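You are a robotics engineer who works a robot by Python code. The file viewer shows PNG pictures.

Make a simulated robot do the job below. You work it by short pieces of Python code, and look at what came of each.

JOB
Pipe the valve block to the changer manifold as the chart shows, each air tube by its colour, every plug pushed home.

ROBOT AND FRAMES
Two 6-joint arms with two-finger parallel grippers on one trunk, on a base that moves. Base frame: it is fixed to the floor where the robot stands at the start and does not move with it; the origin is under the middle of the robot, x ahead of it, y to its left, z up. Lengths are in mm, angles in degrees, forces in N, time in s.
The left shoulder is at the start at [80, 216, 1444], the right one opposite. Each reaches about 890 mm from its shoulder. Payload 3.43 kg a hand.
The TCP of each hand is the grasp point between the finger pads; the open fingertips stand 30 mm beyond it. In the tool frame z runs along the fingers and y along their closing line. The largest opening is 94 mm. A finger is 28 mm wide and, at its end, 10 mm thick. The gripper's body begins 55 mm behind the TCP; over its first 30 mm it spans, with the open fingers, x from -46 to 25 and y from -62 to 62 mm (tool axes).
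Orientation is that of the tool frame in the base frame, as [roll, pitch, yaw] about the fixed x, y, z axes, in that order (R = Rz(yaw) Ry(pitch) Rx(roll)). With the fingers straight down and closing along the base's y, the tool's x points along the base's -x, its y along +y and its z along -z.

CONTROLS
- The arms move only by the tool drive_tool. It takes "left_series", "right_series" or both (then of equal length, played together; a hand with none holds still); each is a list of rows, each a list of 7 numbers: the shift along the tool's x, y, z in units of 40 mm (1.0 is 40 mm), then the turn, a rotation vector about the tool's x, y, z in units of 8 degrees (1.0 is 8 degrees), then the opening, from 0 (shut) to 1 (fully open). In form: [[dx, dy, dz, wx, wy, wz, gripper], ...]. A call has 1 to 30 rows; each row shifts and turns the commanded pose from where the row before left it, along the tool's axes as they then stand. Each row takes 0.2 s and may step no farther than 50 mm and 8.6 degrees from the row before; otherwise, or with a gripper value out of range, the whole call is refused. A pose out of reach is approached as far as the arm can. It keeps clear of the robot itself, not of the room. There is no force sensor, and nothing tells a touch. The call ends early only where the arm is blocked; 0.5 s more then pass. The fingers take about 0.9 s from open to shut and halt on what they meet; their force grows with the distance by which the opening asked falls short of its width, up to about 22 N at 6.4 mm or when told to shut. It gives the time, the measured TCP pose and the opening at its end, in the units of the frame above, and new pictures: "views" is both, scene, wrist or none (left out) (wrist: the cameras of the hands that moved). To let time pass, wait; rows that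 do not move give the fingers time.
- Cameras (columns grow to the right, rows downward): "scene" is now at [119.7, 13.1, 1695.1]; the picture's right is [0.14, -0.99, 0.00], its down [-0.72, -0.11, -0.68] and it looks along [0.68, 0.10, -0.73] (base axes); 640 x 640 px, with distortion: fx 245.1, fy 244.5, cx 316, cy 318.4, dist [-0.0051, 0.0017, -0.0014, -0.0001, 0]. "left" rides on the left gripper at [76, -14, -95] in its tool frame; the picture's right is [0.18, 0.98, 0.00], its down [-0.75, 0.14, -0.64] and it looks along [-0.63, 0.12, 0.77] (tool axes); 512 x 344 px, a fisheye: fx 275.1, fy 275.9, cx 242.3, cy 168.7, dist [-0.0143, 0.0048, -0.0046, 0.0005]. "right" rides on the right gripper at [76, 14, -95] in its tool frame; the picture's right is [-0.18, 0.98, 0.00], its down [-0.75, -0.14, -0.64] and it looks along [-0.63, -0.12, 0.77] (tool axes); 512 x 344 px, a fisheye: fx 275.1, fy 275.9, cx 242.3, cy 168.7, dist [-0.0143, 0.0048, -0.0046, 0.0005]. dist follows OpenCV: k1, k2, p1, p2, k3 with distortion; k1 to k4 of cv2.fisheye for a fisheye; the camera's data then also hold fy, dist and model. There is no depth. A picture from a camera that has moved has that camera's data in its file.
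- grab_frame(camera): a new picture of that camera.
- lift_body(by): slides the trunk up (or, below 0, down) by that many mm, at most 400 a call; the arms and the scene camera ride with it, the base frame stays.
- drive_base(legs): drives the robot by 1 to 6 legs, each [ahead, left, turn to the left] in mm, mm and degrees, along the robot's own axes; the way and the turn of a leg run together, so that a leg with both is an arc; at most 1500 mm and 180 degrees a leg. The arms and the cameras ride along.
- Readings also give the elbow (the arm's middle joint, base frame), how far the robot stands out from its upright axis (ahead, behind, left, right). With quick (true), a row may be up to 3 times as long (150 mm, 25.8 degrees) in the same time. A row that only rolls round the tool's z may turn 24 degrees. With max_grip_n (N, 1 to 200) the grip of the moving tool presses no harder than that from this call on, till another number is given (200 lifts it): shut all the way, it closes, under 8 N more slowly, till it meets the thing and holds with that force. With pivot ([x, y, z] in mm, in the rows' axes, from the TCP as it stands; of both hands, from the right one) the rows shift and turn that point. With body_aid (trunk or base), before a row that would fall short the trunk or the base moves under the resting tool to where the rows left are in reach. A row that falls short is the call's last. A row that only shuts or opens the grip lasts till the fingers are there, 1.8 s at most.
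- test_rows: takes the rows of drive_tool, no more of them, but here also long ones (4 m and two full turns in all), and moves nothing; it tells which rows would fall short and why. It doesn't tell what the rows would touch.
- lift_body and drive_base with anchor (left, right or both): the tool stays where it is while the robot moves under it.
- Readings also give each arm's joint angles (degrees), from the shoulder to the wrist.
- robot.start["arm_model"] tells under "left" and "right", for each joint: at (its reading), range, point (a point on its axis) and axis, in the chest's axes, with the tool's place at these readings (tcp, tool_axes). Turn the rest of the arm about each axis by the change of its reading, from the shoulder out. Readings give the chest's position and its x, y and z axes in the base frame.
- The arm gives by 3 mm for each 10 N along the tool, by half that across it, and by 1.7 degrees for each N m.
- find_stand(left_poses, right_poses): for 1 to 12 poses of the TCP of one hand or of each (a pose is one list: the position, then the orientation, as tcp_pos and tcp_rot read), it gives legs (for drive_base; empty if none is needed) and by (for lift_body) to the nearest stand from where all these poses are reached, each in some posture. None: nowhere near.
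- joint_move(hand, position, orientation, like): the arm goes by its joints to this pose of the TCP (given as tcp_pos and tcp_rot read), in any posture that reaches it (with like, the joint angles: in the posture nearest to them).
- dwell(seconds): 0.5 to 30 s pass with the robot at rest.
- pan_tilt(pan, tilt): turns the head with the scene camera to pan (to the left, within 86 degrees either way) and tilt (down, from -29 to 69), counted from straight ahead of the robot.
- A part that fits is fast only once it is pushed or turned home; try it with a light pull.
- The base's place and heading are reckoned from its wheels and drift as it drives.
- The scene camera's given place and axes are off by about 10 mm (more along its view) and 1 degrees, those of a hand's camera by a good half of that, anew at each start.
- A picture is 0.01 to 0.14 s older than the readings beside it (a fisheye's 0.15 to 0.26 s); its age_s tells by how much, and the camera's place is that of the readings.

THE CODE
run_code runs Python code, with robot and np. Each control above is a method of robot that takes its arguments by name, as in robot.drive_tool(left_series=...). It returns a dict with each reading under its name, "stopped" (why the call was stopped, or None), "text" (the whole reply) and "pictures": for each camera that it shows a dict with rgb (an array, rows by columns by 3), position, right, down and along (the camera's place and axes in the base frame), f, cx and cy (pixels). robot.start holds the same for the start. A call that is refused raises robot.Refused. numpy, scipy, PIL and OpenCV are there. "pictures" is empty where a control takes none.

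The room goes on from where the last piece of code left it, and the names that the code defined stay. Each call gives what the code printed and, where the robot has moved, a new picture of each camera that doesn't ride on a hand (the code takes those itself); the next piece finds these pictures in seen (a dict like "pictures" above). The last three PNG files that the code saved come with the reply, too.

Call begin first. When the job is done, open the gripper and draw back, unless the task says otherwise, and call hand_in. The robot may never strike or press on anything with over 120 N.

Request:
begin()

```text
The code runs in /workdir/runs/start0.
clock: 0.0
left_tcp_pos: [562.4, 282.5, 964.2]
left_tcp_rot: [-180.0, 0.1, 180.0]
left_finger_gap: 94.2
left_joint angles: [7.8, 22.1, 0.0, 83.4, 0.0, -105.5, -7.8]
left_elbow: [249.5, 241.4, 1123.1]
right_tcp_pos: [516.6, -180.4, 913.8]
right_tcp_rot: [-180.0, 0.1, -179.9]
right_finger_gap: 94.0
right_joint angles: [-4.7, 13.1, 0.0, 87.0, 0.0, -100.1, 4.7]
right_elbow: [199.0, -205.6, 1099.0]
trunk travel left (down, up): [-775.0, 65.0]
robot x, y, heading: [1.8, 1.2, 0.0]
stands out: [608.0, 332.0, 344.0, 304.0]
chest position: [-0.0, 0.1, 1443.8]
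chest axes: [[1.0, 0.0, -0.0002], [0.0, 1.0, 0.0], [0.0002, 0.0, 1.0]]
head pan, tilt: [8.3, 46.8]
at 0 s; pictures: scene
```

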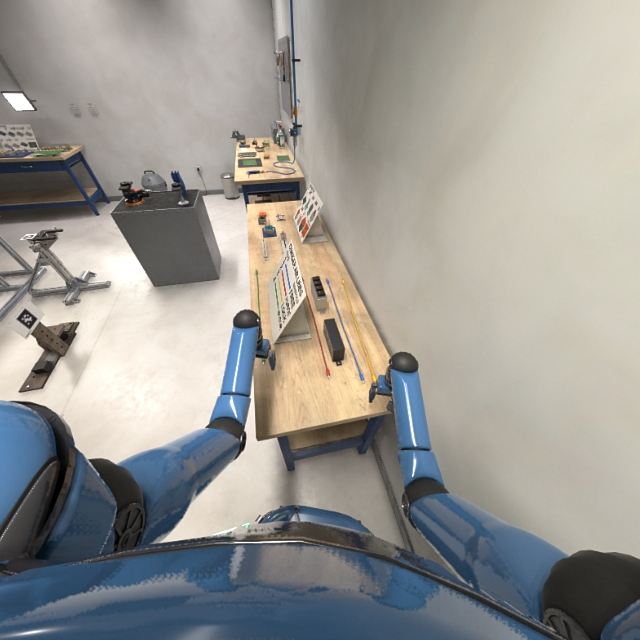

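```python
from PIL import Image
import cv2, json
print(robot.start.keys())
print(robot.start['arm_model'])
def save(p,name,box=None,s=1):
    im=Image.fromarray(p['rgb'] if isinstance(p,dict) else p)
    if box: im=im.crop(box)
    if s!=1: im=im.resize((int(im.width*s),int(im.height*s)),Image.LANCZOS)
    im.save(name)
sc=robot.start['pictures']['scene']
print({k:v for k,v in sc.items() if k!='rgb'})
save(sc,'a.png',(220,180,420,450),4)
l=robot.grab_frame(camera='left'); r=robot.grab_frame(camera='right')
print(l['text'])
save(l['pictures']['left'],'l.png',s=2); save(r['pictures']['right'],'r.png',s=2)
print({k:v for k,v in l['pictures']['left'].items() if k!='rgb'})
```

```text
dict_keys(['stopped', 'text', 'clock', 'left_tcp_pos', 'left_tcp_rot', 'left_finger_gap', 'left_joint angles', 'left_elbow', 'right_tcp_pos', 'right_tcp_rot', 'right_finger_gap', 'right_joint angles', 'right_elbow', 'trunk travel left (down, up)', 'robot x, y, heading', 'stands out', 'chest position', 'chest axes', 'head pan, tilt', 'pictures', 'arm_model'])
{'left': {'at': [7.83, 22.07, 0.0, 83.42, 0.0, -105.49, -7.83], 'range': [[-107.0, 107.0], [-66.0, 124.0], [0.0, 0.0], [2.0, 147.0], [-164.0, 164.0], [-115.0, 115.0], [-172.0, 172.0]], 'point': [[79.6, 215.6, 102.1], [79.6, 215.6, 0.2], [120.1, 221.2, -100.5], [248.6, 238.8, -321.7], [355.4, 253.5, -330.2], [561.6, 281.9, -272.5], [561.6, 281.9, -342.5]], 'axis': [[-0.0002, 0.0, 1.0], [0.1363, -0.9907, 0.0], [0.0, 0.0, 0.0], [0.1363, -0.9907, 0.0], [-0.9546, -0.1313, -0.2674], [0.1363, -0.9907, 0.0], [-0.0003, -0.0001, 1.0]], 'slides': [False, False, False, False, False, False, False], 'tcp': [561.6, 281.9, -477.5], 'tool_axes': [[-1.0, 0.0, -0.0003], [0.0, 1.0, 0.0001], [0.0003, 0.0001, -1.0]]}, 'right': {'at': [-4.68, 13.13, 0.0, 87.0, 0.0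, -100.12, 4.68], 'range': [[-107.0, 107.0], [-66.0, 124.0], [0.0, 0.0], [2.0, 147.0], [-164.0, 164.0], [-115.0, 115.0], [-172.0, 172.0]], 'point': [[79.6, -215.7, 102.1], [79.6, -215.7, 0.2], [104.3, -213.6, -105.7], [197.7, -206.0, -344.3], [303.9, -197.3, -362.9], [515.7, -179.9, -324.8], [515.8, -180.0, -394.8]], 'axis': [[0.0002, 0.0, -1.0], [0.0816, -0.9967, 0.0], [0.0, 0.0, 0.0], [0.0816, -0.9967, 0.0], [0.9811, 0.0803, 0.1761], [0.0816, -0.9967, 0.0001], [0.0003, 0.0, -1.0]], 'slides': [False, False, False, False, False, False, False], 'tcp': [515.8, -180.0, -529.8], 'tool_axes': [[-1.0, 0.0, -0.0003], [0.0, 1.0, 0.0], [0.0003, 0.0, -1.0]]}}
{'position': array([ 119.7,   13.1, 1695.1]), 'right': array([ 0.1446, -0.9895,  0.    ]), 'down': array([-0.7211, -0.1054, -0.6847]), 'along': array([ 0.6775,  0.099 , -0.7288]), 'f': 245.1, 'cx': 316.0, 'cy': 318.4, 'fy': 244.5, 'dist': array([-0.0051,  0.0017, -0.0014, -0.0001,  0.    ]), 'model': 'radial', 'age_s': 0.049}
taken
{'position': array([ 485.4,  268.8, 1059.1]), 'right': array([-1.846e-01,  9.828e-01, -1.000e-04]), 'down': array([0.7537, 0.1416, 0.6416]), 'along': array([ 0.6307,  0.1184, -0.7669]), 'f': 275.1, 'cx': 242.3, 'cy': 168.7, 'fy': 275.9, 'dist': array([-0.0143,  0.0048, -0.0046,  0.0005]), 'model': 'fisheye', 'age_s': 0.205}
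at 0 s; pictures: a.png, l.png, r.png
```

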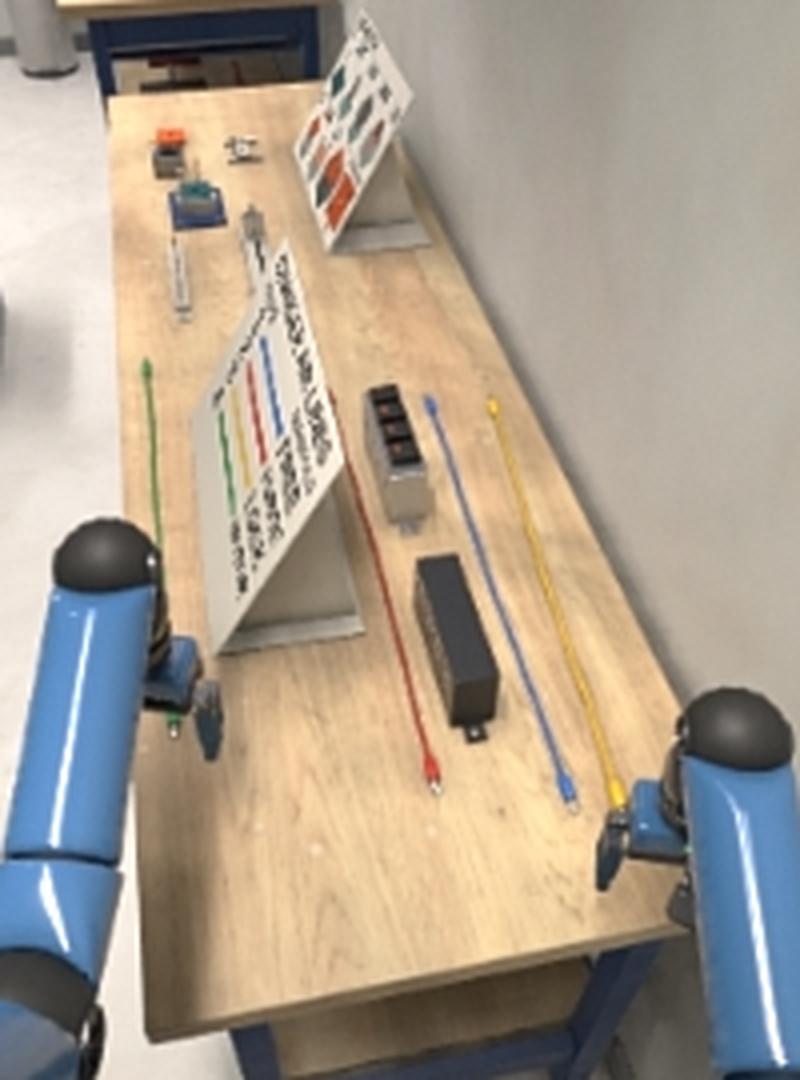

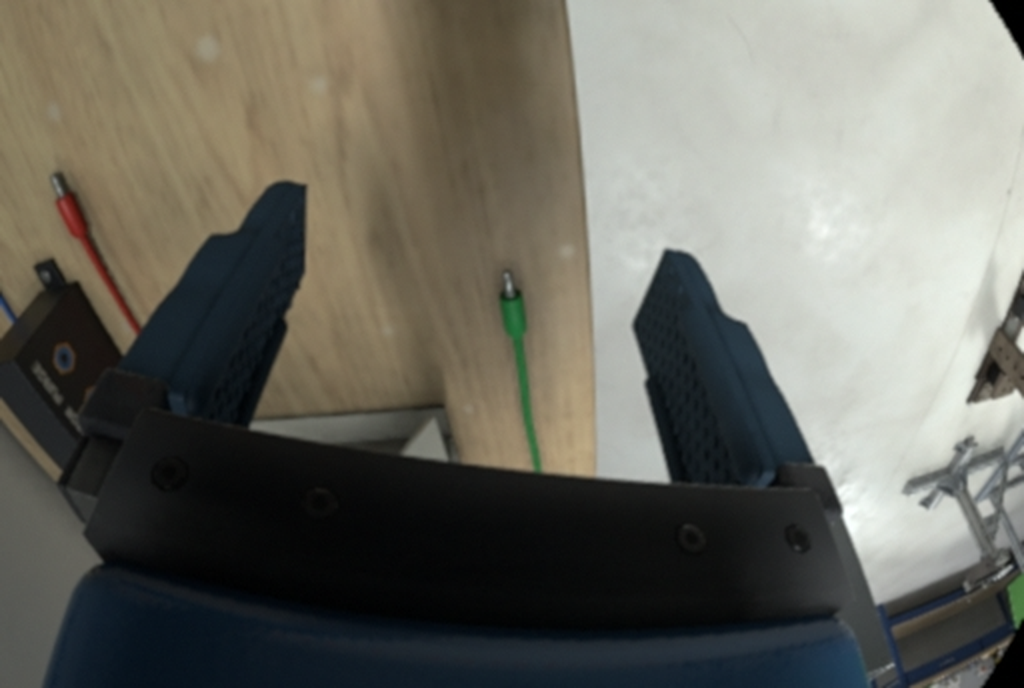

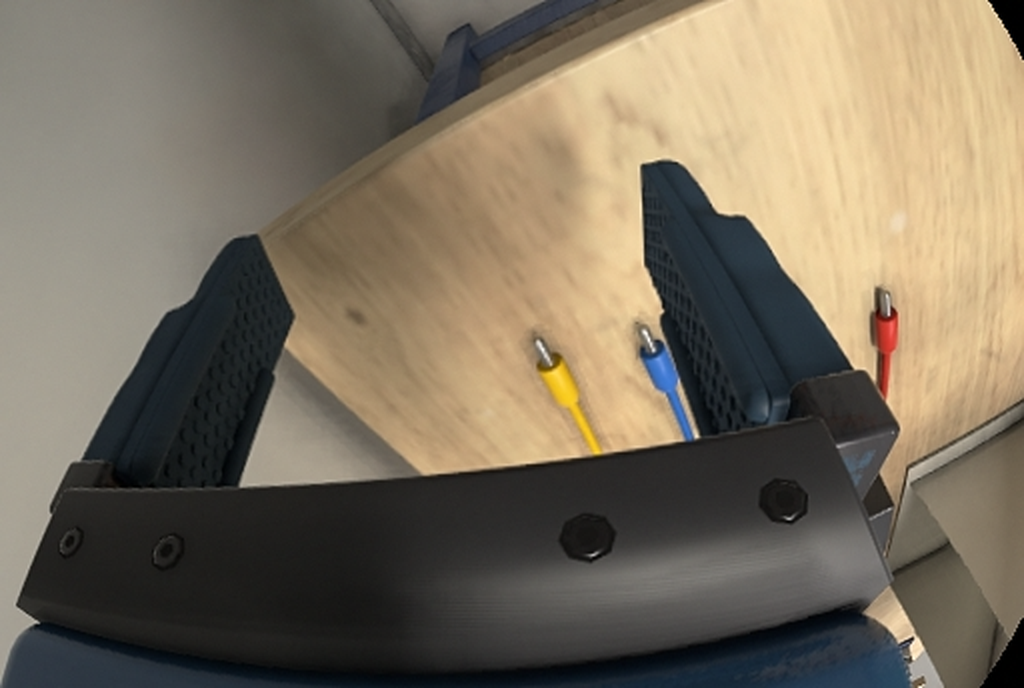

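```python
from scipy.spatial.transform import Rotation as Rot
np.set_printoptions(precision=1,suppress=True,linewidth=160)
def Kof(p): return np.array([[p['f'],0,p['cx']],[0,p['fy'],p['cy']],[0,0,1.]])
def Rc(p):
    M=np.array([p['right'],p['down'],p['along']],float).T
    U,_,V=np.linalg.svd(M); return U@V
def ray(p,uv):
    a=np.array([[uv]],float)
    if p['model']=='fisheye':
        x=(uv[0]-p['cx'])/p['f']; y=(uv[1]-p['cy'])/p['fy']; td=np.hypot(x,y); t=td; k=p['dist']
        for _ in range(20): t=td/(1+k[0]*t**2+k[1]*t**4+k[2]*t**6+k[3]*t**8)
        d=np.array([x/td*np.sin(t),y/td*np.sin(t),np.cos(t)]) if td>1e-9 else np.array([0,0,1.])
    else:
        n=cv2.undistortPoints(a,Kof(p),np.array(p['dist'],float))[0,0]; d=np.array([n[0],n[1],1.])
    d=Rc(p)@d; return np.array(p['position'],float),d/np.linalg.norm(d)
def proj(p,X):
    X=np.atleast_2d(np.array(X,float)); c=(X-p['position'])@Rc(p)
    if p['model']=='fisheye':
        r=np.hypot(c[:,0],c[:,1])+1e-12; t=np.arctan2(r,c[:,2]); k=p['dist']
        td=t*(1+k[0]*t**2+k[1]*t**4+k[2]*t**6+k[3]*t**8)
        o=np.c_[p['cx']+p['f']*td*c[:,0]/r,p['cy']+p['fy']*td*c[:,1]/r]
    else:
        o=cv2.projectPoints(c,np.zeros(3),np.zeros(3),Kof(p),np.array(p['dist'],float))[0][:,0]
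    return o[0] if len(o)==1 else o
def onz(p,uv,z):
    o,d=ray(p,uv); return o+d*(z-o[2])/d[2]
def tri(obs):
    A=np.zeros((3,3));b=np.zeros(3)
    for p,uv in obs:
        o,d=ray(p,uv); M=np.eye(3)-np.outer(d,d); A+=M;b+=M@o
    X=np.linalg.solve(A,b)
    return X,[np.round(proj(p,X)-uv,1) for p,uv in obs]
L0=l['pictures']['left'];R0=r['pictures']['right']
s=lambda x,y:(220+x/4,180+y/4)
print('red',tri([(sc,s(437,792)),(L0,(28.5,87)),(R0,(441,144))]))
print('green',tri([(sc,s(174,735)),(L0,(253,136))]))
print('blue',tri([(sc,s(574,812)),(R0,(321,162))]))
for z in (760,):
  for n,uv in dict(c_nl=s(148,1040),c_fl=s(108,97),c_fr=s(375,82),e_r=s(680,700),nr=s(680,925),gfar=s(146,358),bfar=s(428,395),yfar=s(492,393),chart1=s(215,655),chart2=s(365,635),man=s(475,735),valve=s(407,528)).items(): print(n,onz(sc,uv,z))
```

```text
red (array([620.9,  28.5, 801. ]), [array([0.9, 1.7]), array([1.8, 2.3]), array([2.4, 3. ])])
green (array([637.3, 308.5, 824.8]), [array([0. , 0.8]), array([0., 3.])])
blue (array([ 649.3, -111.7,  760.6]), [array([ 0.2, -0.2]), array([ 0.4, -0.8])])
c_nl [366.6 262.2 760. ]
c_fl [2342.5  987.7  760. ]
c_fr [2519.1  385.4  760. ]
e_r [ 809.1 -229.7  760. ]
nr [ 541.7 -214.2  760. ]
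gfar [1362.1  582.1  760. ]
bfar [1331.9  121.6  760. ]
yfar [1351.2   24.2  760. ]
chart1 [795.1 315.5 760. ]
chart2 [851.1 143.3 760. ]
man [728.3  -0.5 760. ]
valve [1040.2  116.4  760. ]
at 0 s; pictures: none, as the robot has not moved
```

```python
S={}
def upd(r):
    for k,v in r.items():
        if k not in('pictures','text'): S[k]=v
    return r
upd(robot.start)
def pose(h): return np.array(S[h+'_tcp_pos'],float),Rot.from_euler('xyz',S[h+'_tcp_rot'],degrees=True).as_matrix()
a=upd(robot.pan_tilt(pan=55,tilt=45)); A1=a['pictures']['scene']; save(A1,'a.png',s=1.5)
a=upd(robot.pan_tilt(pan=10,tilt=35)); A2=a['pictures']['scene']; save(A2,'b.png',(220,230,440,500),4)
print(a['text'])
```

```text
clock: 3.1
left_tcp_pos: [562.4, 282.5, 964.2]
left_tcp_rot: [-180.0, 0.1, 180.0]
left_finger_gap: 94.2
left_joint angles: [7.8, 22.1, 0.0, 83.4, 0.0, -105.5, -7.8]
left_elbow: [249.5, 241.4, 1123.1]
right_tcp_pos: [516.7, -180.5, 913.8]
right_tcp_rot: [-180.0, 0.1, -179.9]
right_finger_gap: 94.0
right_joint angles: [-4.7, 13.1, 0.0, 87.0, 0.0, -100.1, 4.7]
right_elbow: [199.0, -205.6, 1099.0]
trunk travel left (down, up): [-775.0, 65.0]
robot x, y, heading: [1.8, 1.2, 0.0]
stands out: [608.0, 332.0, 344.0, 304.0]
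chest position: [-0.0, 0.1, 1443.8]
chest axes: [[1.0, 0.0, -0.0003], [0.0, 1.0, 0.0], [0.0003, 0.0, 1.0]]
head pan, tilt: [9.9, 35.1]
at 3 s; pictures: scene, a.png, b.png
```

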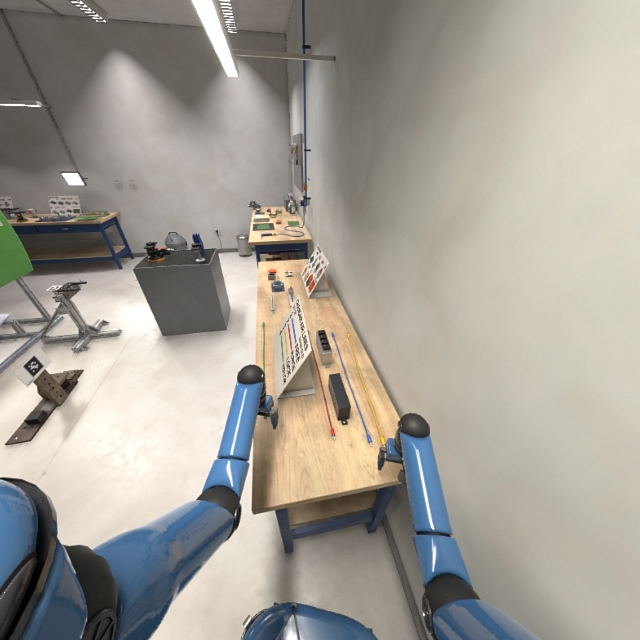

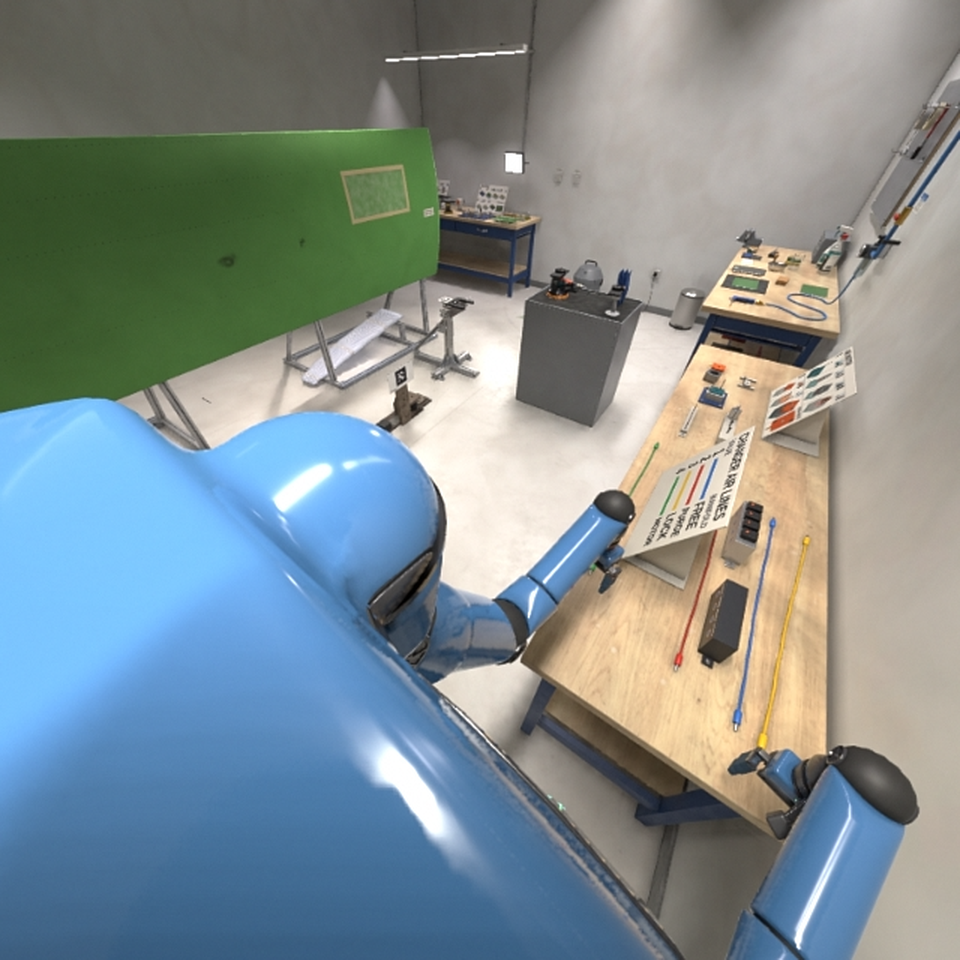

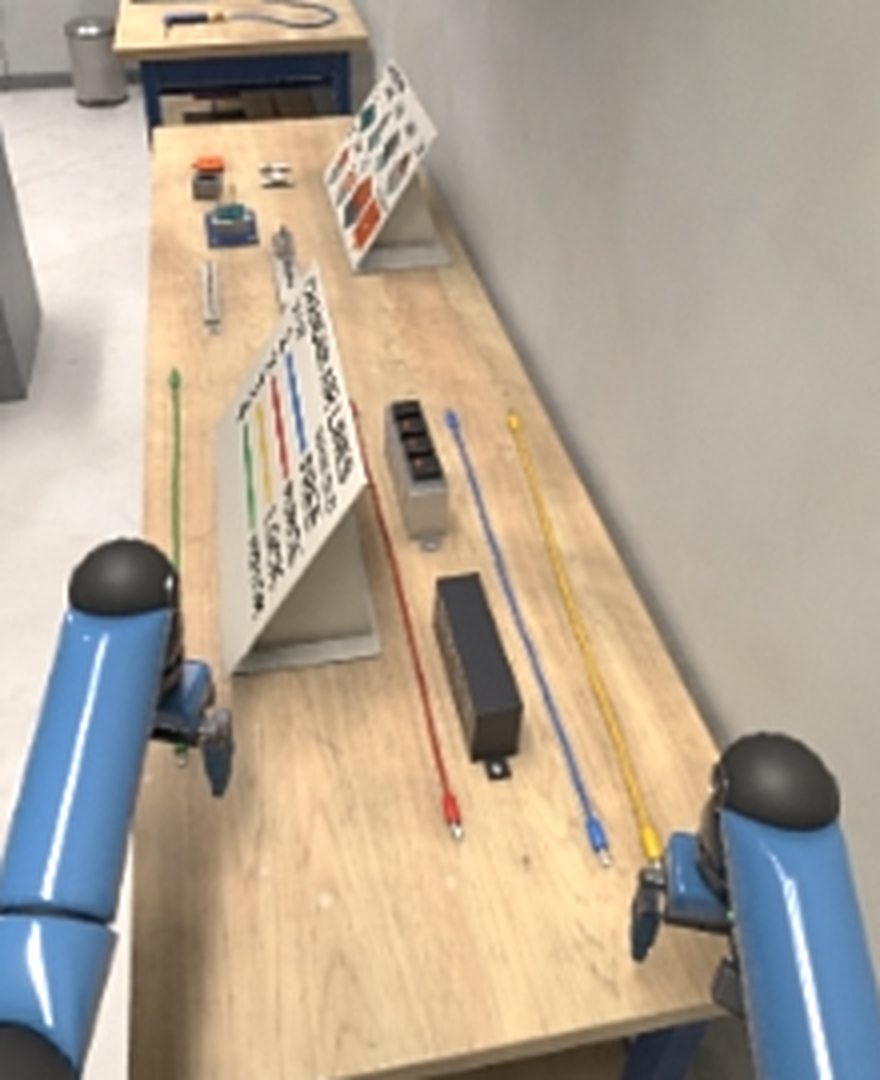

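```python
G={'left':1.0,'right':1.0}
def rows_for(h,wps,step=40,ang=8,g=None,start=None):
    p,R=start if start is not None else pose(h)
    g=G[h] if g is None else g
    rows=[]
    for (P,Q) in wps:
        P=p.copy() if P is None else np.array(P,float); Q=R.copy() if Q is None else Q
        rv=Rot.from_matrix(R.T@Q).as_rotvec()
        n=int(max(1,np.ceil(np.linalg.norm(P-p)/step),np.ceil(np.degrees(np.linalg.norm(rv))/ang)))
        dp=(P-p)/n; dR=Rot.from_rotvec(rv/n).as_matrix()
        for i in range(n):
            rows.append([*(R.T@dp/40),*(np.degrees(rv/n)/8),g]); R=R@dR; p=p+dp
    return [[float(x) for x in r_] for r_ in rows]
def go(h,P=None,Q=None,step=40,ang=8,wps=None,verbose=True,**kw):
    wps=wps or [(P,Q)]
    rows=rows_for(h,wps,step,ang)
    for i in range(0,len(rows),30):
        r=upd(robot.drive_tool(**{h+'_series':rows[i:i+30]},**kw))
        if r['stopped']: print('STOPPED',r['stopped']); break
    if verbose: print(h,np.array(S[h+'_tcp_pos']),np.array(S[h+'_tcp_rot']),S[h+'_finger_gap'],'J',np.array(S[h+'_joint angles']))
    return r
def test(h,P=None,Q=None,wps=None):
    rows=rows_for(h,wps or [(P,Q)],step=300,ang=45)
    r=robot.test_rows(**{h+'_series':rows}); print(r['text']); return r
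def grip(h,mm,n=1,**kw):
    G[h]=float(np.clip(mm/94,0,1))
    r=upd(robot.drive_tool(**{h+'_series':[[0,0,0,0,0,0,G[h]]]*n},**kw)); print(h,'gap',S[h+'_finger_gap'],r['stopped']); return r
def E(r,p,y): return Rot.from_euler('xyz',[r,p,y],degrees=True).as_matrix()
def Rz(a): return E(0,0,a)
def Ry(a): return E(0,a,0)
def Rx(a): return E(a,0,0)
DOWN=E(180,0,180)
PICS=[]
def shot(c,name=None,s=2,box=None):
    r=robot.grab_frame(camera=c); p=dict(r['pictures'][c]); p['cam']=c
    if c!='scene': p['tcp']=pose(c)
    p['base']=list(S['robot x, y, heading'])
    PICS.append(p)
    if name: save(p,name,box,s)
    print('pic',len(PICS)-1,c)
    return p
go('right',[520,-150,1080],DOWN); shot('right','a.png')
go('right',[560,-60,1080],Rz(20)@DOWN); shot('right','b.png')
go('right',[680,-40,1080],Rz(20)@DOWN); shot('right','c.png')
```

```text
right [ 519.2 -162.7 1004.1] [-180.     0.1 -179.9] 94.0 J [  -6.8   16.6    0.    98.7    0.  -115.3    6.8]
pic 0 right
right [ 523.9 -154.3 1007.5] [ 179.9    0.5 -178.6] 94.0 J [  -7.9   17.4    0.    98.2    0.  -115.1    6.4]
pic 1 right
right [ 679.3  -39.1 1079.1] [-179.8   -0.3 -160. ] 94.0 J [ -16.5   51.9    0.    51.3   -0.2 -103.4   -3.5]
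pic 2 right
at 6 s; pictures: scene, a.png, b.png, c.png
```

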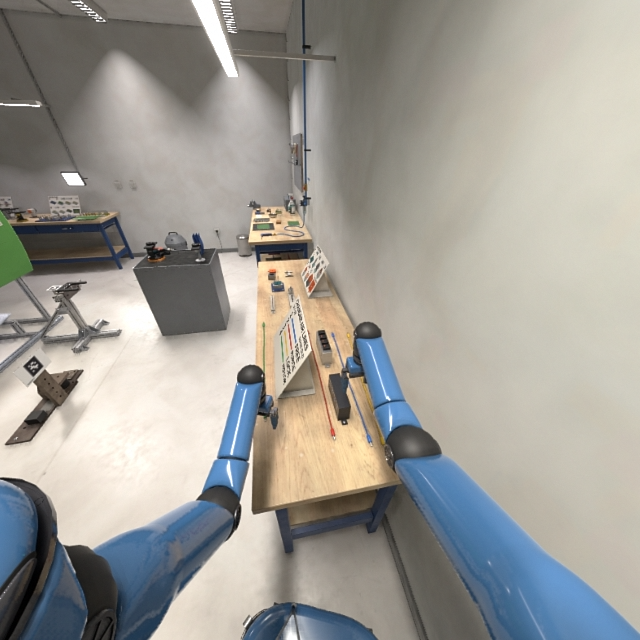

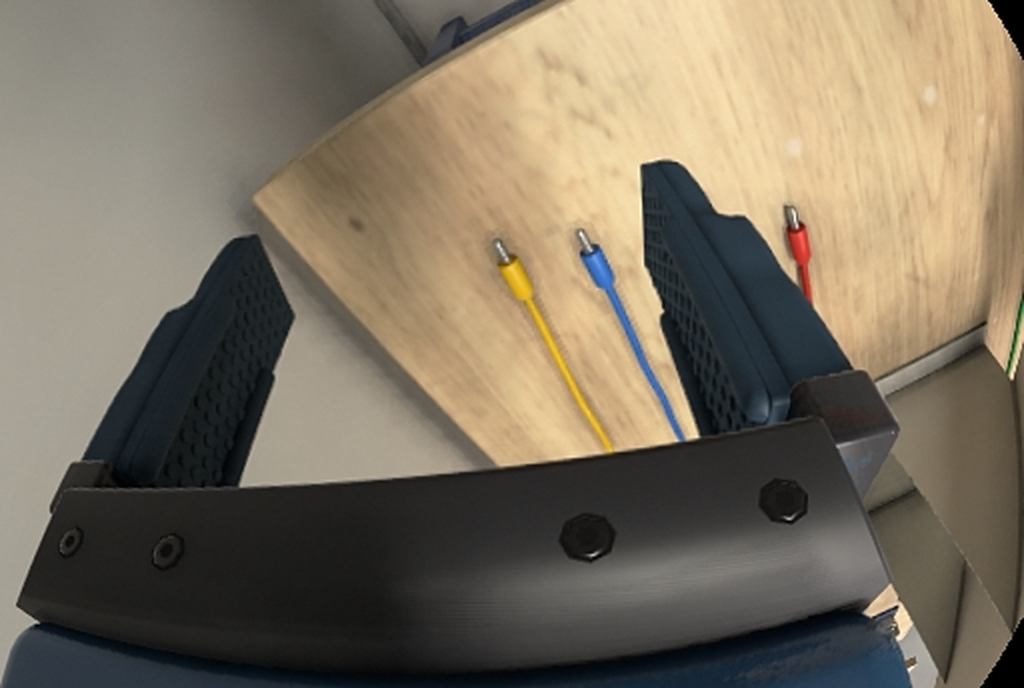

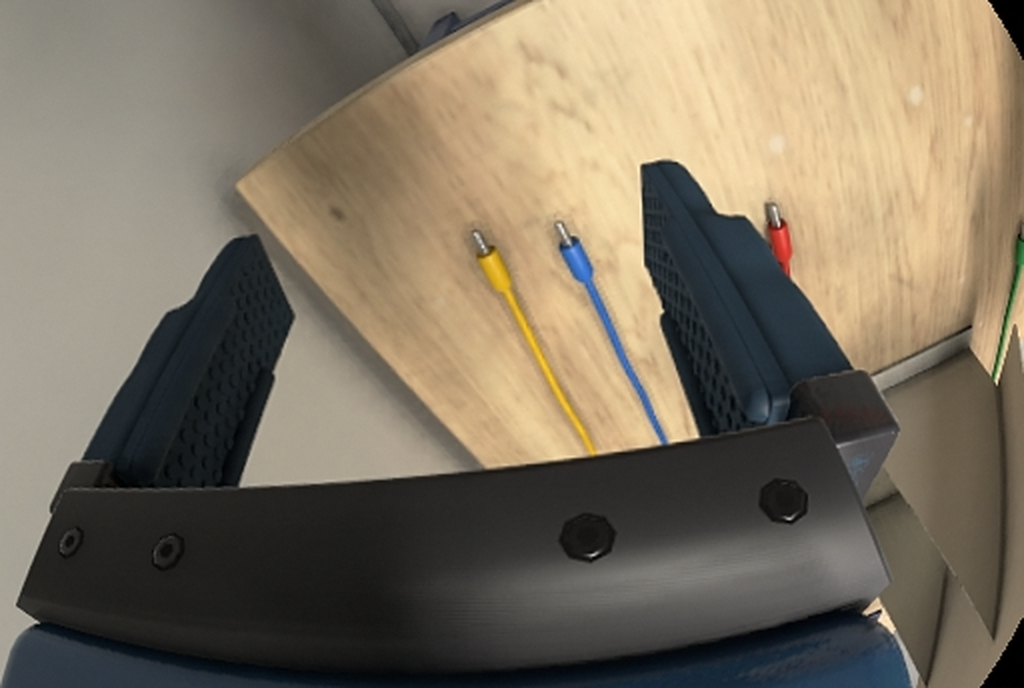

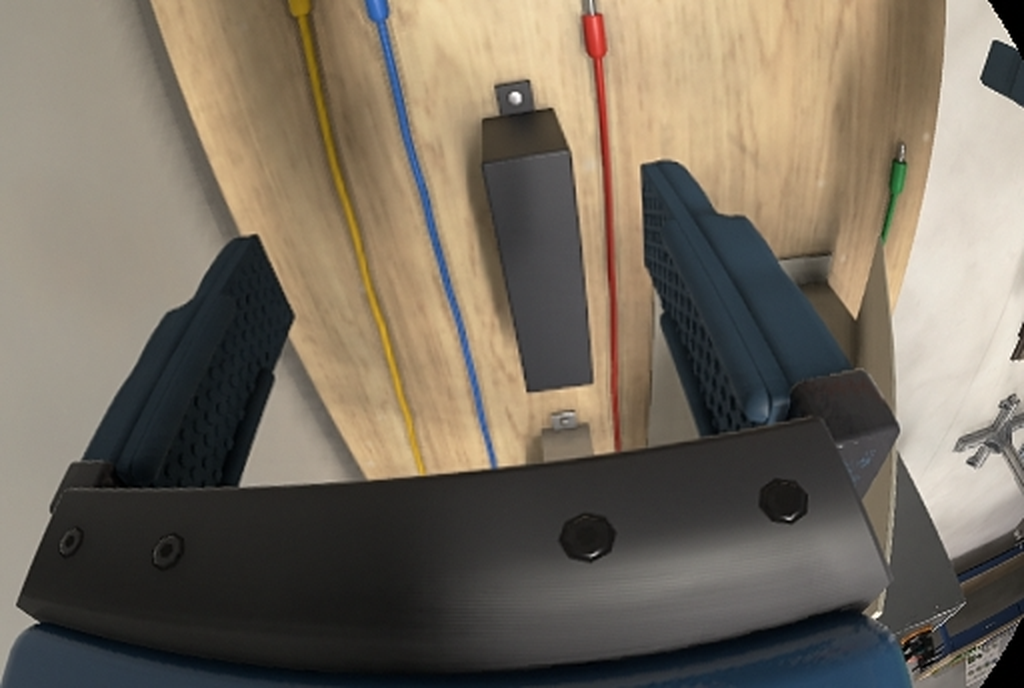

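```python
h=lambda x,y:((x+.5)/2-.5,(y+.5)/2-.5)
P0,P1,P2=PICS[:3]
print('red shoulder',tri([(R0,h(886,317)),(P0,h(795,229)),(P1,h(777,226)),(P2,h(593,16))]))
print('red tail',tri([(R0,h(886,352)),(P0,h(802,264)),(P2,h(598,58))]))
print('blue tail',tri([(R0,h(670,392)),(P0,h(607,287)),(P1,h(586,281)),(P2,h(379,20))]))
print('yel tail',tri([(R0,h(571,404)),(P0,h(526,298)),(P1,h(503,290)),(P2,h(302,14))]))
print('screw',tri([(A2,(220+497/4,230+768/4)),(P2,h(515,98))]))
print('man top near r',tri([(A2,(220+522/4,230+705/4)),(P2,h(483,164))]))
print('man top near l',tri([(A2,(220+474/4,230+711/4)),(P2,h(570,149))]))
print('man top far l',tri([(A2,(220+437/4,230+578/4)),(P2,h(592,383))]))
print('man top far r',tri([(A2,(220+478/4,230+574/4)),(P2,h(527,391))]))
print('green tip',tri([(L0,h(506,272)),(P2,h(902,143))]))
```

```text
red shoulder (array([626.9,  21.7, 811.1]), [array([-0.7, -0.8]), array([-0.3,  1.5]), array([-0.4,  0.2]), array([ 1.6, -1. ])])
red tail (array([654.5,  30.8, 812.1]), [array([-0.6, -0.3]), array([-0.4,  1.1]), array([ 1.3, -0.7])])
blue tail (array([ 651.1, -110.7,  815. ]), [array([-1.4, -0.6]), array([-0.3,  2. ]), array([-0.3,  0.2]), array([ 2.2, -1.3])])
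yel tail (array([ 650.8, -163.1,  813.6]), [array([-1.5, -0.3]), array([-0.5,  1.5]), array([ 0.5, -0. ]), array([ 1.6, -0.9])])
screw (array([698. ,  -7.7, 812.2]), [array([2.6, 1.4]), array([7.5, 3.8])])
man top near r (array([719.3, -25.1, 889.7]), [array([2.7, 1.4]), array([9.2, 4.6])])
man top near l (array([707.2,  21.3, 881.4]), [array([2.3, 2.1]), array([7.5, 6.8])])
man top far l (array([917. ,  92.3, 836.2]), [array([-0. ,  0.3]), array([-0.1,  0.7])])
man top far r (array([963.1,  46.3, 804.8]), [array([ 0.1, -0.2]), array([ 0.1, -0.5])])
green tip (array([642.1, 308.7, 805.7]), [array([-1. , -2.8]), array([0.6, 1.8])])
at 6 s; pictures: none, as the robot has not moved
```

```python
s2=lambda x,y:(220+x/4,230+y/4)
def uv_(X,a=20): return Rz(-a)@X
for n,q in dict(c_nl=(253,513),c_fl=s2(154,128),c_fr=s2(355,115),e_r=s2(715,745),gfar=s2(174,368),gnear=s2(180,764),rfar=s2(352,400),rnear=s2(457,838),bfar=s2(450,408),bnear=s2(606,864),yfar=s2(513,408),chart1=s2(232,675),chart2=s2(380,655),man=s2(497,768),valve=s2(430,543),nr=(395,485)).items():
    X=onz(A2,q,805); print(n,X,uv_(X))
t=lambda x,y:(x/1.5,y/1.5)
for n,q in dict(cab1=t(593,425),cab2=t(516,400),stand=t(430,400),stand2=t(380,430),jack=t(480,375),wing=t(340,388),wing2=t(205,445)).items():
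    X=onz(A1,q,0); print(n,X,uv_(X))
for n,q in dict(cab1=(226,329),cab2=(163,336),st1=(30,440),st2=(83,371),leg=(288,551),leg2=(372,532)).items():
    X=onz(A2,q,0); print(n,X,uv_(X))
print('chart top near',tri([(A2,s2(367,483)),(A1,t(737,527))]))
print(S['stands out'])
```

```text
c_nl [357.2 251.1 805. ] [421.5 113.8 805. ]
c_fl [2240.7  948.2  805. ] [2429.8  124.6  805. ]
c_fr [2405.8  488.8  805. ] [2427.9 -363.5  805. ]
e_r [ 770.9 -216.3  805. ] [ 650.4 -466.9  805. ]
gfar [1308.6  561.1  805. ] [1421.6   79.7  805. ]
gnear [655.7 319.1 805. ] [725.3  75.6 805. ]
rfar [1276.2  267.4  805. ] [1290.7 -185.3  805. ]
rnear [627.6  34.4 805. ] [ 601.5 -182.4  805. ]
bfar [1282.3  119.   805. ] [1245.7 -326.7  805. ]
bnear [ 626.7 -104.6  805. ] [ 553.1 -312.6  805. ]
yfar [1298.5   26.2  805. ] [1229.1 -419.5  805. ]
chart1 [768.1 299.1 805. ] [824.1  18.3 805. ]
chart2 [822.6 143.3 805. ] [ 822.  -146.7  805. ]
man [706.6   2.8 805. ] [ 665. -239.  805.]
valve [1003.1  111.3  805. ] [ 980.6 -238.5  805. ]
nr [ 509.1 -179.5  805. ] [ 417.  -342.7  805. ]
cab1 [2128.8 1406.3    0. ] [2481.4  593.4    0. ]
cab2 [1868.3 2008.6    0. ] [2442.6 1248.5    0. ]
stand [1286.  2418.5    0. ] [2035.6 1832.8    0. ]
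stand2 [ 774.3 2283.9    0. ] [1508.7 1881.4    0. ]
jack [1862.6 2510.3    0. ] [2608.8 1721.9    0. ]
wing [ 744.  3027.4    0. ] [1734.6 2590.4    0. ]
wing2 [-329.8 2844.4    0. ] [ 663.  2785.7    0. ]
cab1 [2146.5 1418.7    0. ] [2502.3  599.     0. ]
cab2 [1906.  2045.2    0. ] [2490.5 1270.     0. ]
st1 [ 685.3 2185.8    0. ] [1391.6 1819.6    0. ]
st2 [1310.8 2431.6    0. ] [2063.4 1836.6    0. ]
leg [436.9 218.4  -0. ] [485.2  55.8  -0. ]
leg2 [ 589.9 -210.9    0. ] [ 482.2 -400.     0. ]
chart top near (array([ 736.5,  137.2, 1141.8]), [array([0.3, 0.7]), array([ 0.1, -1. ])])
[728.0, 332.0, 344.0, 304.0]
at 6 s; pictures: none, as the robot has not moved
```

```python
def go(h,P=None,Q=None,step=40,ang=8,wps=None,verbose=True,**kw):
    wps=wps or [(P,Q)]
    rows=rows_for(h,wps,step,ang)
    ok=True
    for i in range(0,len(rows),30):
        r=upd(robot.drive_tool(**{h+'_series':rows[i:i+30]},**kw))
        extra=[x for x in r['text'].split('\n') if not any(x.startswith(k) for k in S)]
        if r['stopped'] or extra:
            print('NOTE',r['stopped'],extra)
            if r['stopped'] or any('short' in x for x in extra): ok=False;break
    if verbose: print(h,np.array(S[h+'_tcp_pos']),np.array(S[h+'_tcp_rot']),S[h+'_finger_gap'],'J',np.array(S[h+'_joint angles']))
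    return ok
for z in [(A2,s2(367,483)),(A2,s2(314,262))]:
    o,d=ray(*z); o=uv_(o); d=uv_(d); 
    for u in (823,1100,1150,1200): print(u,o+d*(u-o[0])/d[0])
go('right',[560,-220,1130],Ry(-40)@DOWN)
go('left',[560,240,1130],Ry(-40)@DOWN)
print(S['stands out'])
```

```text
823 [ 823.  -134.7 1067.2]
1100 [1100.  -177.2  809.4]
1150 [1150.  -184.9  762.9]
1200 [1200.  -192.6  716.3]
823 [ 823.   -93.5 1316.9]
1100 [1100.  -119.6 1158.6]
1150 [1150.  -124.4 1130. ]
1200 [1200.  -129.1 1101.4]
right [ 559.5 -220.6 1129.9] [179.6  40.2 180. ] 94.0 J [  1.2   9.1   0.  125.2   1.2 -94.1  -0.8]
left [ 559.   238.1 1131. ] [ 180.    40.  -179.8] 94.2 J [  3.7   9.5   0.  125.1   2.2 -94.5  -2.5]
[590.0, 332.0, 305.0, 304.0]
at 10 s; pictures: scene
```

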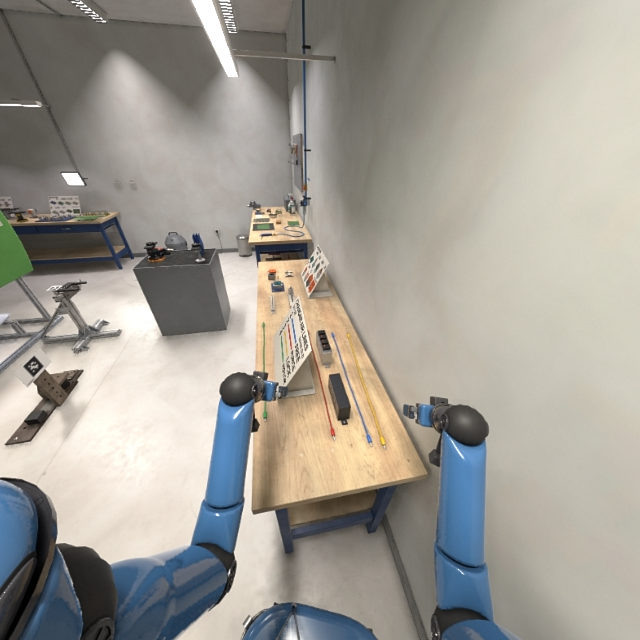

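```python
a=upd(robot.drive_base(legs=[[-40,400,0]])); print(a['text'])
a=upd(robot.drive_base(legs=[[0,450,0]])); print(a['stopped'],S['robot x, y, heading'])
a=upd(robot.pan_tilt(pan=0,tilt=45))
```

```text
clock: 12.5
left_tcp_pos: [517.4, 643.9, 1132.1]
left_tcp_rot: [-179.7, 40.0, -179.4]
left_finger_gap: 94.2
left_joint angles: [3.7, 9.5, 0.0, 125.1, 2.3, -94.6, -2.6]
left_elbow: [135.5, 624.5, 1091.7]
right_tcp_pos: [518.1, 185.3, 1130.6]
right_tcp_rot: [179.8, 40.3, -179.6]
right_finger_gap: 94.0
right_joint angles: [1.1, 9.1, 0.0, 125.2, 1.1, -94.1, -0.7]
right_elbow: [133.9, 180.9, 1091.8]
trunk travel left (down, up): [-775.0, 65.0]
robot x, y, heading: [-38.8, 398.6, 0.3]
stands out: [589.0, 355.0, 361.0, 360.0]
chest position: [-42.0, 402.4, 1444.4]
chest axes: [[1.0, 0.0054, 0.0004], [-0.0054, 1.0, -0.0023], [-0.0004, 0.0023, 1.0]]
head pan, tilt: [9.9, 35.1]
None [-46.6, 847.7, 0.4]
at 17 s; pictures: scene
```

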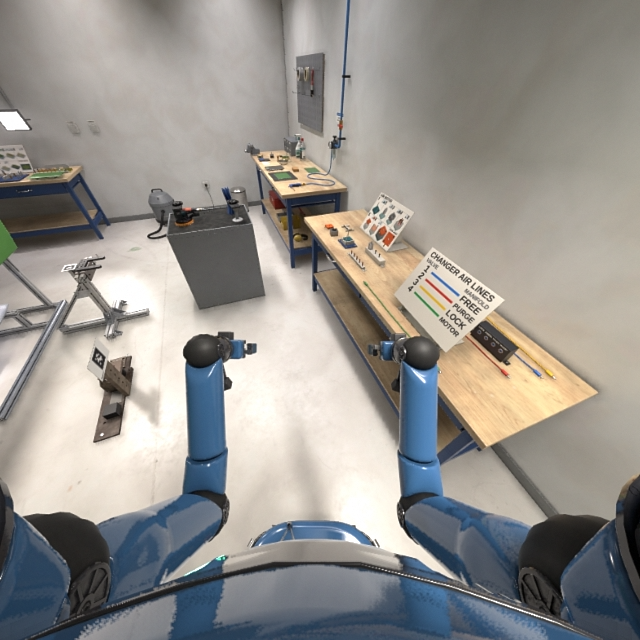

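```python
A3=a['pictures']['scene']
def drive_to(x,y,hd,**kw):
    X,Y,H=S['robot x, y, heading']
    d=Rz(-H)@np.array([x-X,y-Y,0])
    legs=[]
    if np.linalg.norm(d)>3: legs.append([float(d[0]),float(d[1]),0])
    if abs(hd-H)>0.4: legs.append([0,0,float(hd-H)])
    a=upd(robot.drive_base(legs=legs,**kw)); print(a['stopped'],S['robot x, y, heading'],S['stands out']); return a
T=Rz(20)@np.array([850,830,0]); print(T)
a=drive_to(T[0],T[1],-70)
A4=a['pictures']['scene']
save(A4,'a.png',(180,170,460,380),4)
```

```text
[ 514.9 1070.7    0. ]
None [510.4, 1068.4, -69.8] [590.0, 394.0, 370.0, 315.0]
at 26 s; pictures: scene, a.png
```

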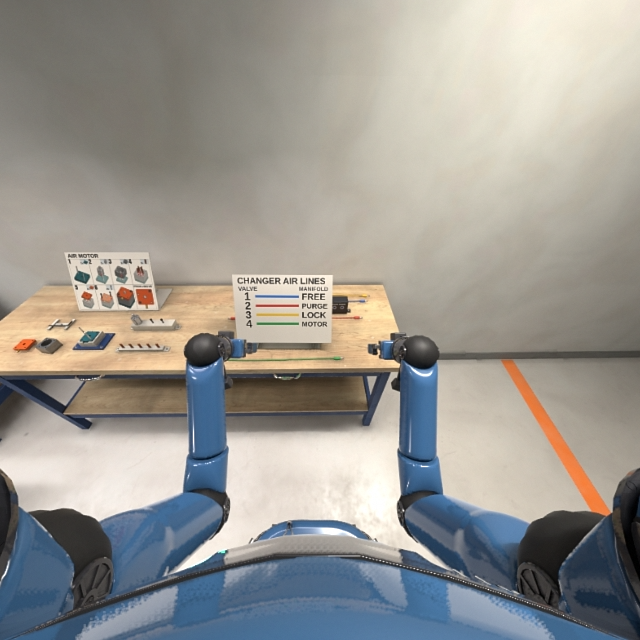

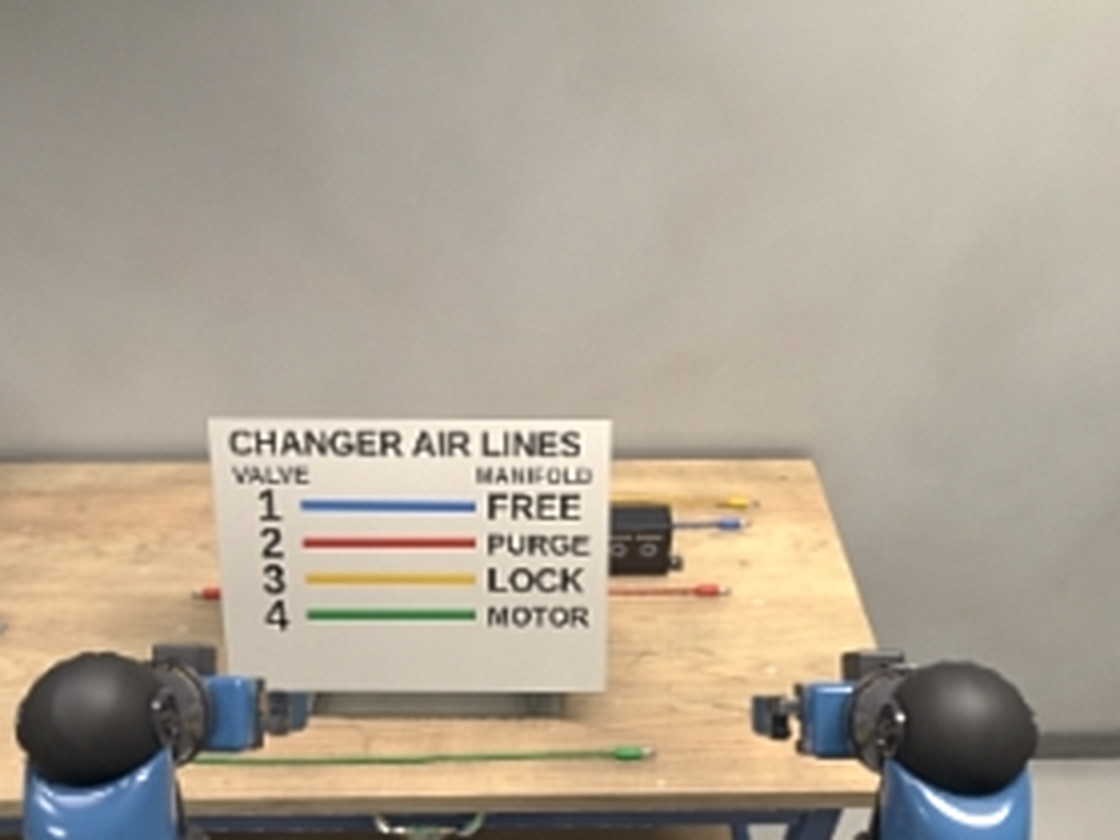

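```python
s4=lambda x,y:(180+(x+.5)/4-.5,170+(y+.5)/4-.5)
save(A3,'b.png',(350,220,610,460),4)
for n,o in dict(TR=[(A2,s2(367,483)),(A4,s4(612,421))],TL=[(A2,s2(314,262)),(A4,s4(208,418))],BR=[(A2,s2(228,672)),(A4,s4(605,691))],BL=[(A2,s2(217,452)),(A4,s4(229,691))],
  red=[(A2,s2(457,838)),(A4,s4(730,592))],green=[(A2,s2(180,764)),(A4,s4(654,752))],blue=[(A2,s2(606,864)),(A4,s4(754,524))]).items():
    X,e=tri(o); print(n,uv_(X),e)
for n,q in dict(fr=(405,370),fl=(10,373),br=s4(812,460),red=s4(730,592),redl=s4(193,596),green=s4(654,752),blue=s4(754,524),yel=s4(760,503),man=s4(672,575),foot=s4(565,714)).items(): print(n,uv_(onz(A4,q,805)))
```

```text
TR [ 775.6 -128.1 1113.1] [array([ 0.2, -0.4]), array([0.2, 0.3])]
TL [1188.3 -129.4 1112.4] [array([ 0.2, -0.8]), array([0.5, 0.9])]
BR [780.5  20.5 864.8] [array([-0.3,  0.5]), array([-0.3, -0.4])]
BL [1192.    12.2  832.3] [array([ 1.1, -2.4]), array([1.9, 2.5])]
red [ 604.7 -185.2  806.5] [array([ 0.5, -1.1]), array([0.6, 0.6])]
green [722.5  72.  815. ] [array([ 0.6, -0.9]), array([0.6, 0.7])]
blue [ 555.1 -314.7  809.4] [array([ 0.5, -1.3]), array([0.6, 0.7])]
fr [465.3 125.1 805. ]
fl [2134.3  147.1  805. ]
br [ 448.  -471.2  805. ]
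red [ 606.7 -191.3  805. ]
redl [1298.1 -182.3  805. ]
green [723.7  61.1 805. ]
blue [ 556.  -325.4  805. ]
yel [ 540.8 -370.9  805. ]
man [ 678.7 -222.9  805. ]
foot [821.9   8.  805. ]
at 26 s; pictures: b.png
```

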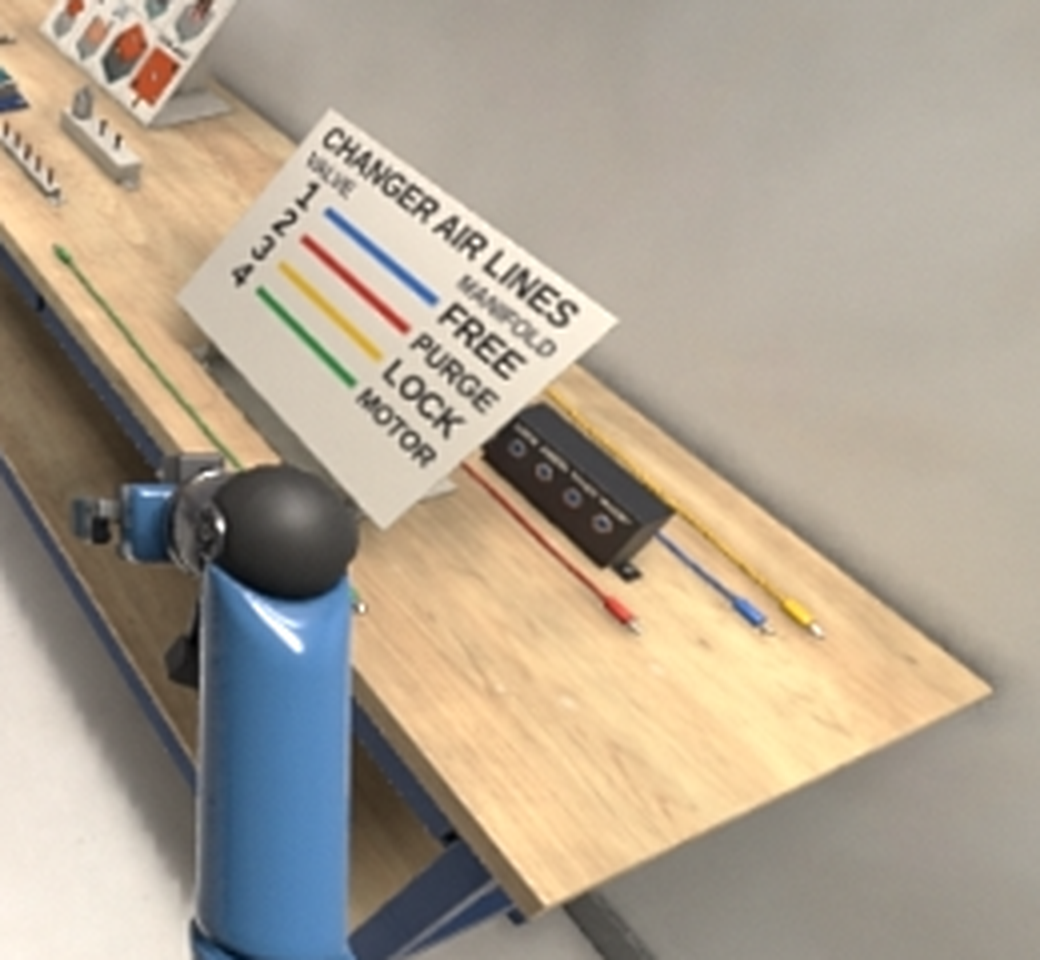

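```python
BA=20.0
def B(u,v,z): return Rz(BA)@np.array([u,v,z],float)
def toB(X): return Rz(-BA)@np.array(X,float)
AM=robot.start['arm_model']
def chest(): return np.array(S['chest position'],float),np.array(S['chest axes'],float).T
def fk(h,q,ch=None):
    m=AM[h]; R=np.eye(3); t=np.zeros(3); pts=[]
    for i in range(7):
        p=np.array(m['point'][i]); ax=np.array(m['axis'][i]); pts.append(R@p+t)
        if np.linalg.norm(ax)<.5: continue
        Ri=Rot.from_rotvec(ax/np.linalg.norm(ax)*np.radians(q[i]-m['at'][i])).as_matrix()
        t=t+R@(p-Ri@p); R=R@Ri
    P=R@np.array(m['tcp'])+t; Q=R@np.array(m['tool_axes']).T
    c,C=ch if ch is not None else chest()
    return C@P+c,C@Q,np.array(pts)@C.T+c
for hh in ('left','right'):
    P,Q,pts=fk(hh,S[hh+'_joint angles']); print(P,pose(hh)[0],pts[3],S[hh+'_elbow'],np.degrees(Rot.from_matrix(Q.T@pose(hh)[1]).magnitude()))
X,Y,H=S['robot x, y, heading']
for z in (200,300,400): print(z,Rz(-H)@(onz(A4,(310,521),z)-[X,Y,0]),Rz(-H)@(onz(A4,(250,545),z)-[X,Y,0]))
def rob(x,y,z):
    X,Y,H=S['robot x, y, heading']; return Rz(H)@np.array([x,y,z],float)+[X,Y,0]
def robR(): return Rz(S['robot x, y, heading'][2])
go('right',rob(560,-350,1130),robR()@Ry(-40)@DOWN)
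go('left',rob(560,350,1130),robR()@Ry(-40)@DOWN)
T=B(983,560,0); a=drive_to(T[0],T[1],-70)
shot('left','a.png');shot('right','b.png')
```

```text
[ 924.4  622.7 1131.9] [ 924.2  622.7 1131.8] [ 776.4  976.9 1092.2] [776.3, 978.4, 1091.8] 0.22416455669432883
[ 492.9  464.8 1130. ] [ 494.3  463.9 1131.4] [ 363.2  827.8 1091.3] [365.1, 832.0, 1092.0] 0.1403344268478459
200 [257.9  25.4 200. ] [173.8 293.8 200. ]
300 [248.9  23.5 300. ] [170.5 273.9 300. ]
400 [240.   21.5 400. ] [167.2 254.1 400. ]
right [ 375.5  422.4 1129.6] [180.   40.2 110.1] 94.0 J [ 20.8  12.1   0.  120.8  13.3 -94.5 -15.1]
left [1034.5  665.  1130.9] [180.   40.  110.2] 94.2 J [ 22.1  12.4   0.  120.5  14.  -94.9 -15.9]
None [727.5, 858.0, -69.8] [588.0, 403.0, 416.0, 409.0]
pic 3 left
pic 4 right
at 31 s; pictures: scene, a.png, b.png
```

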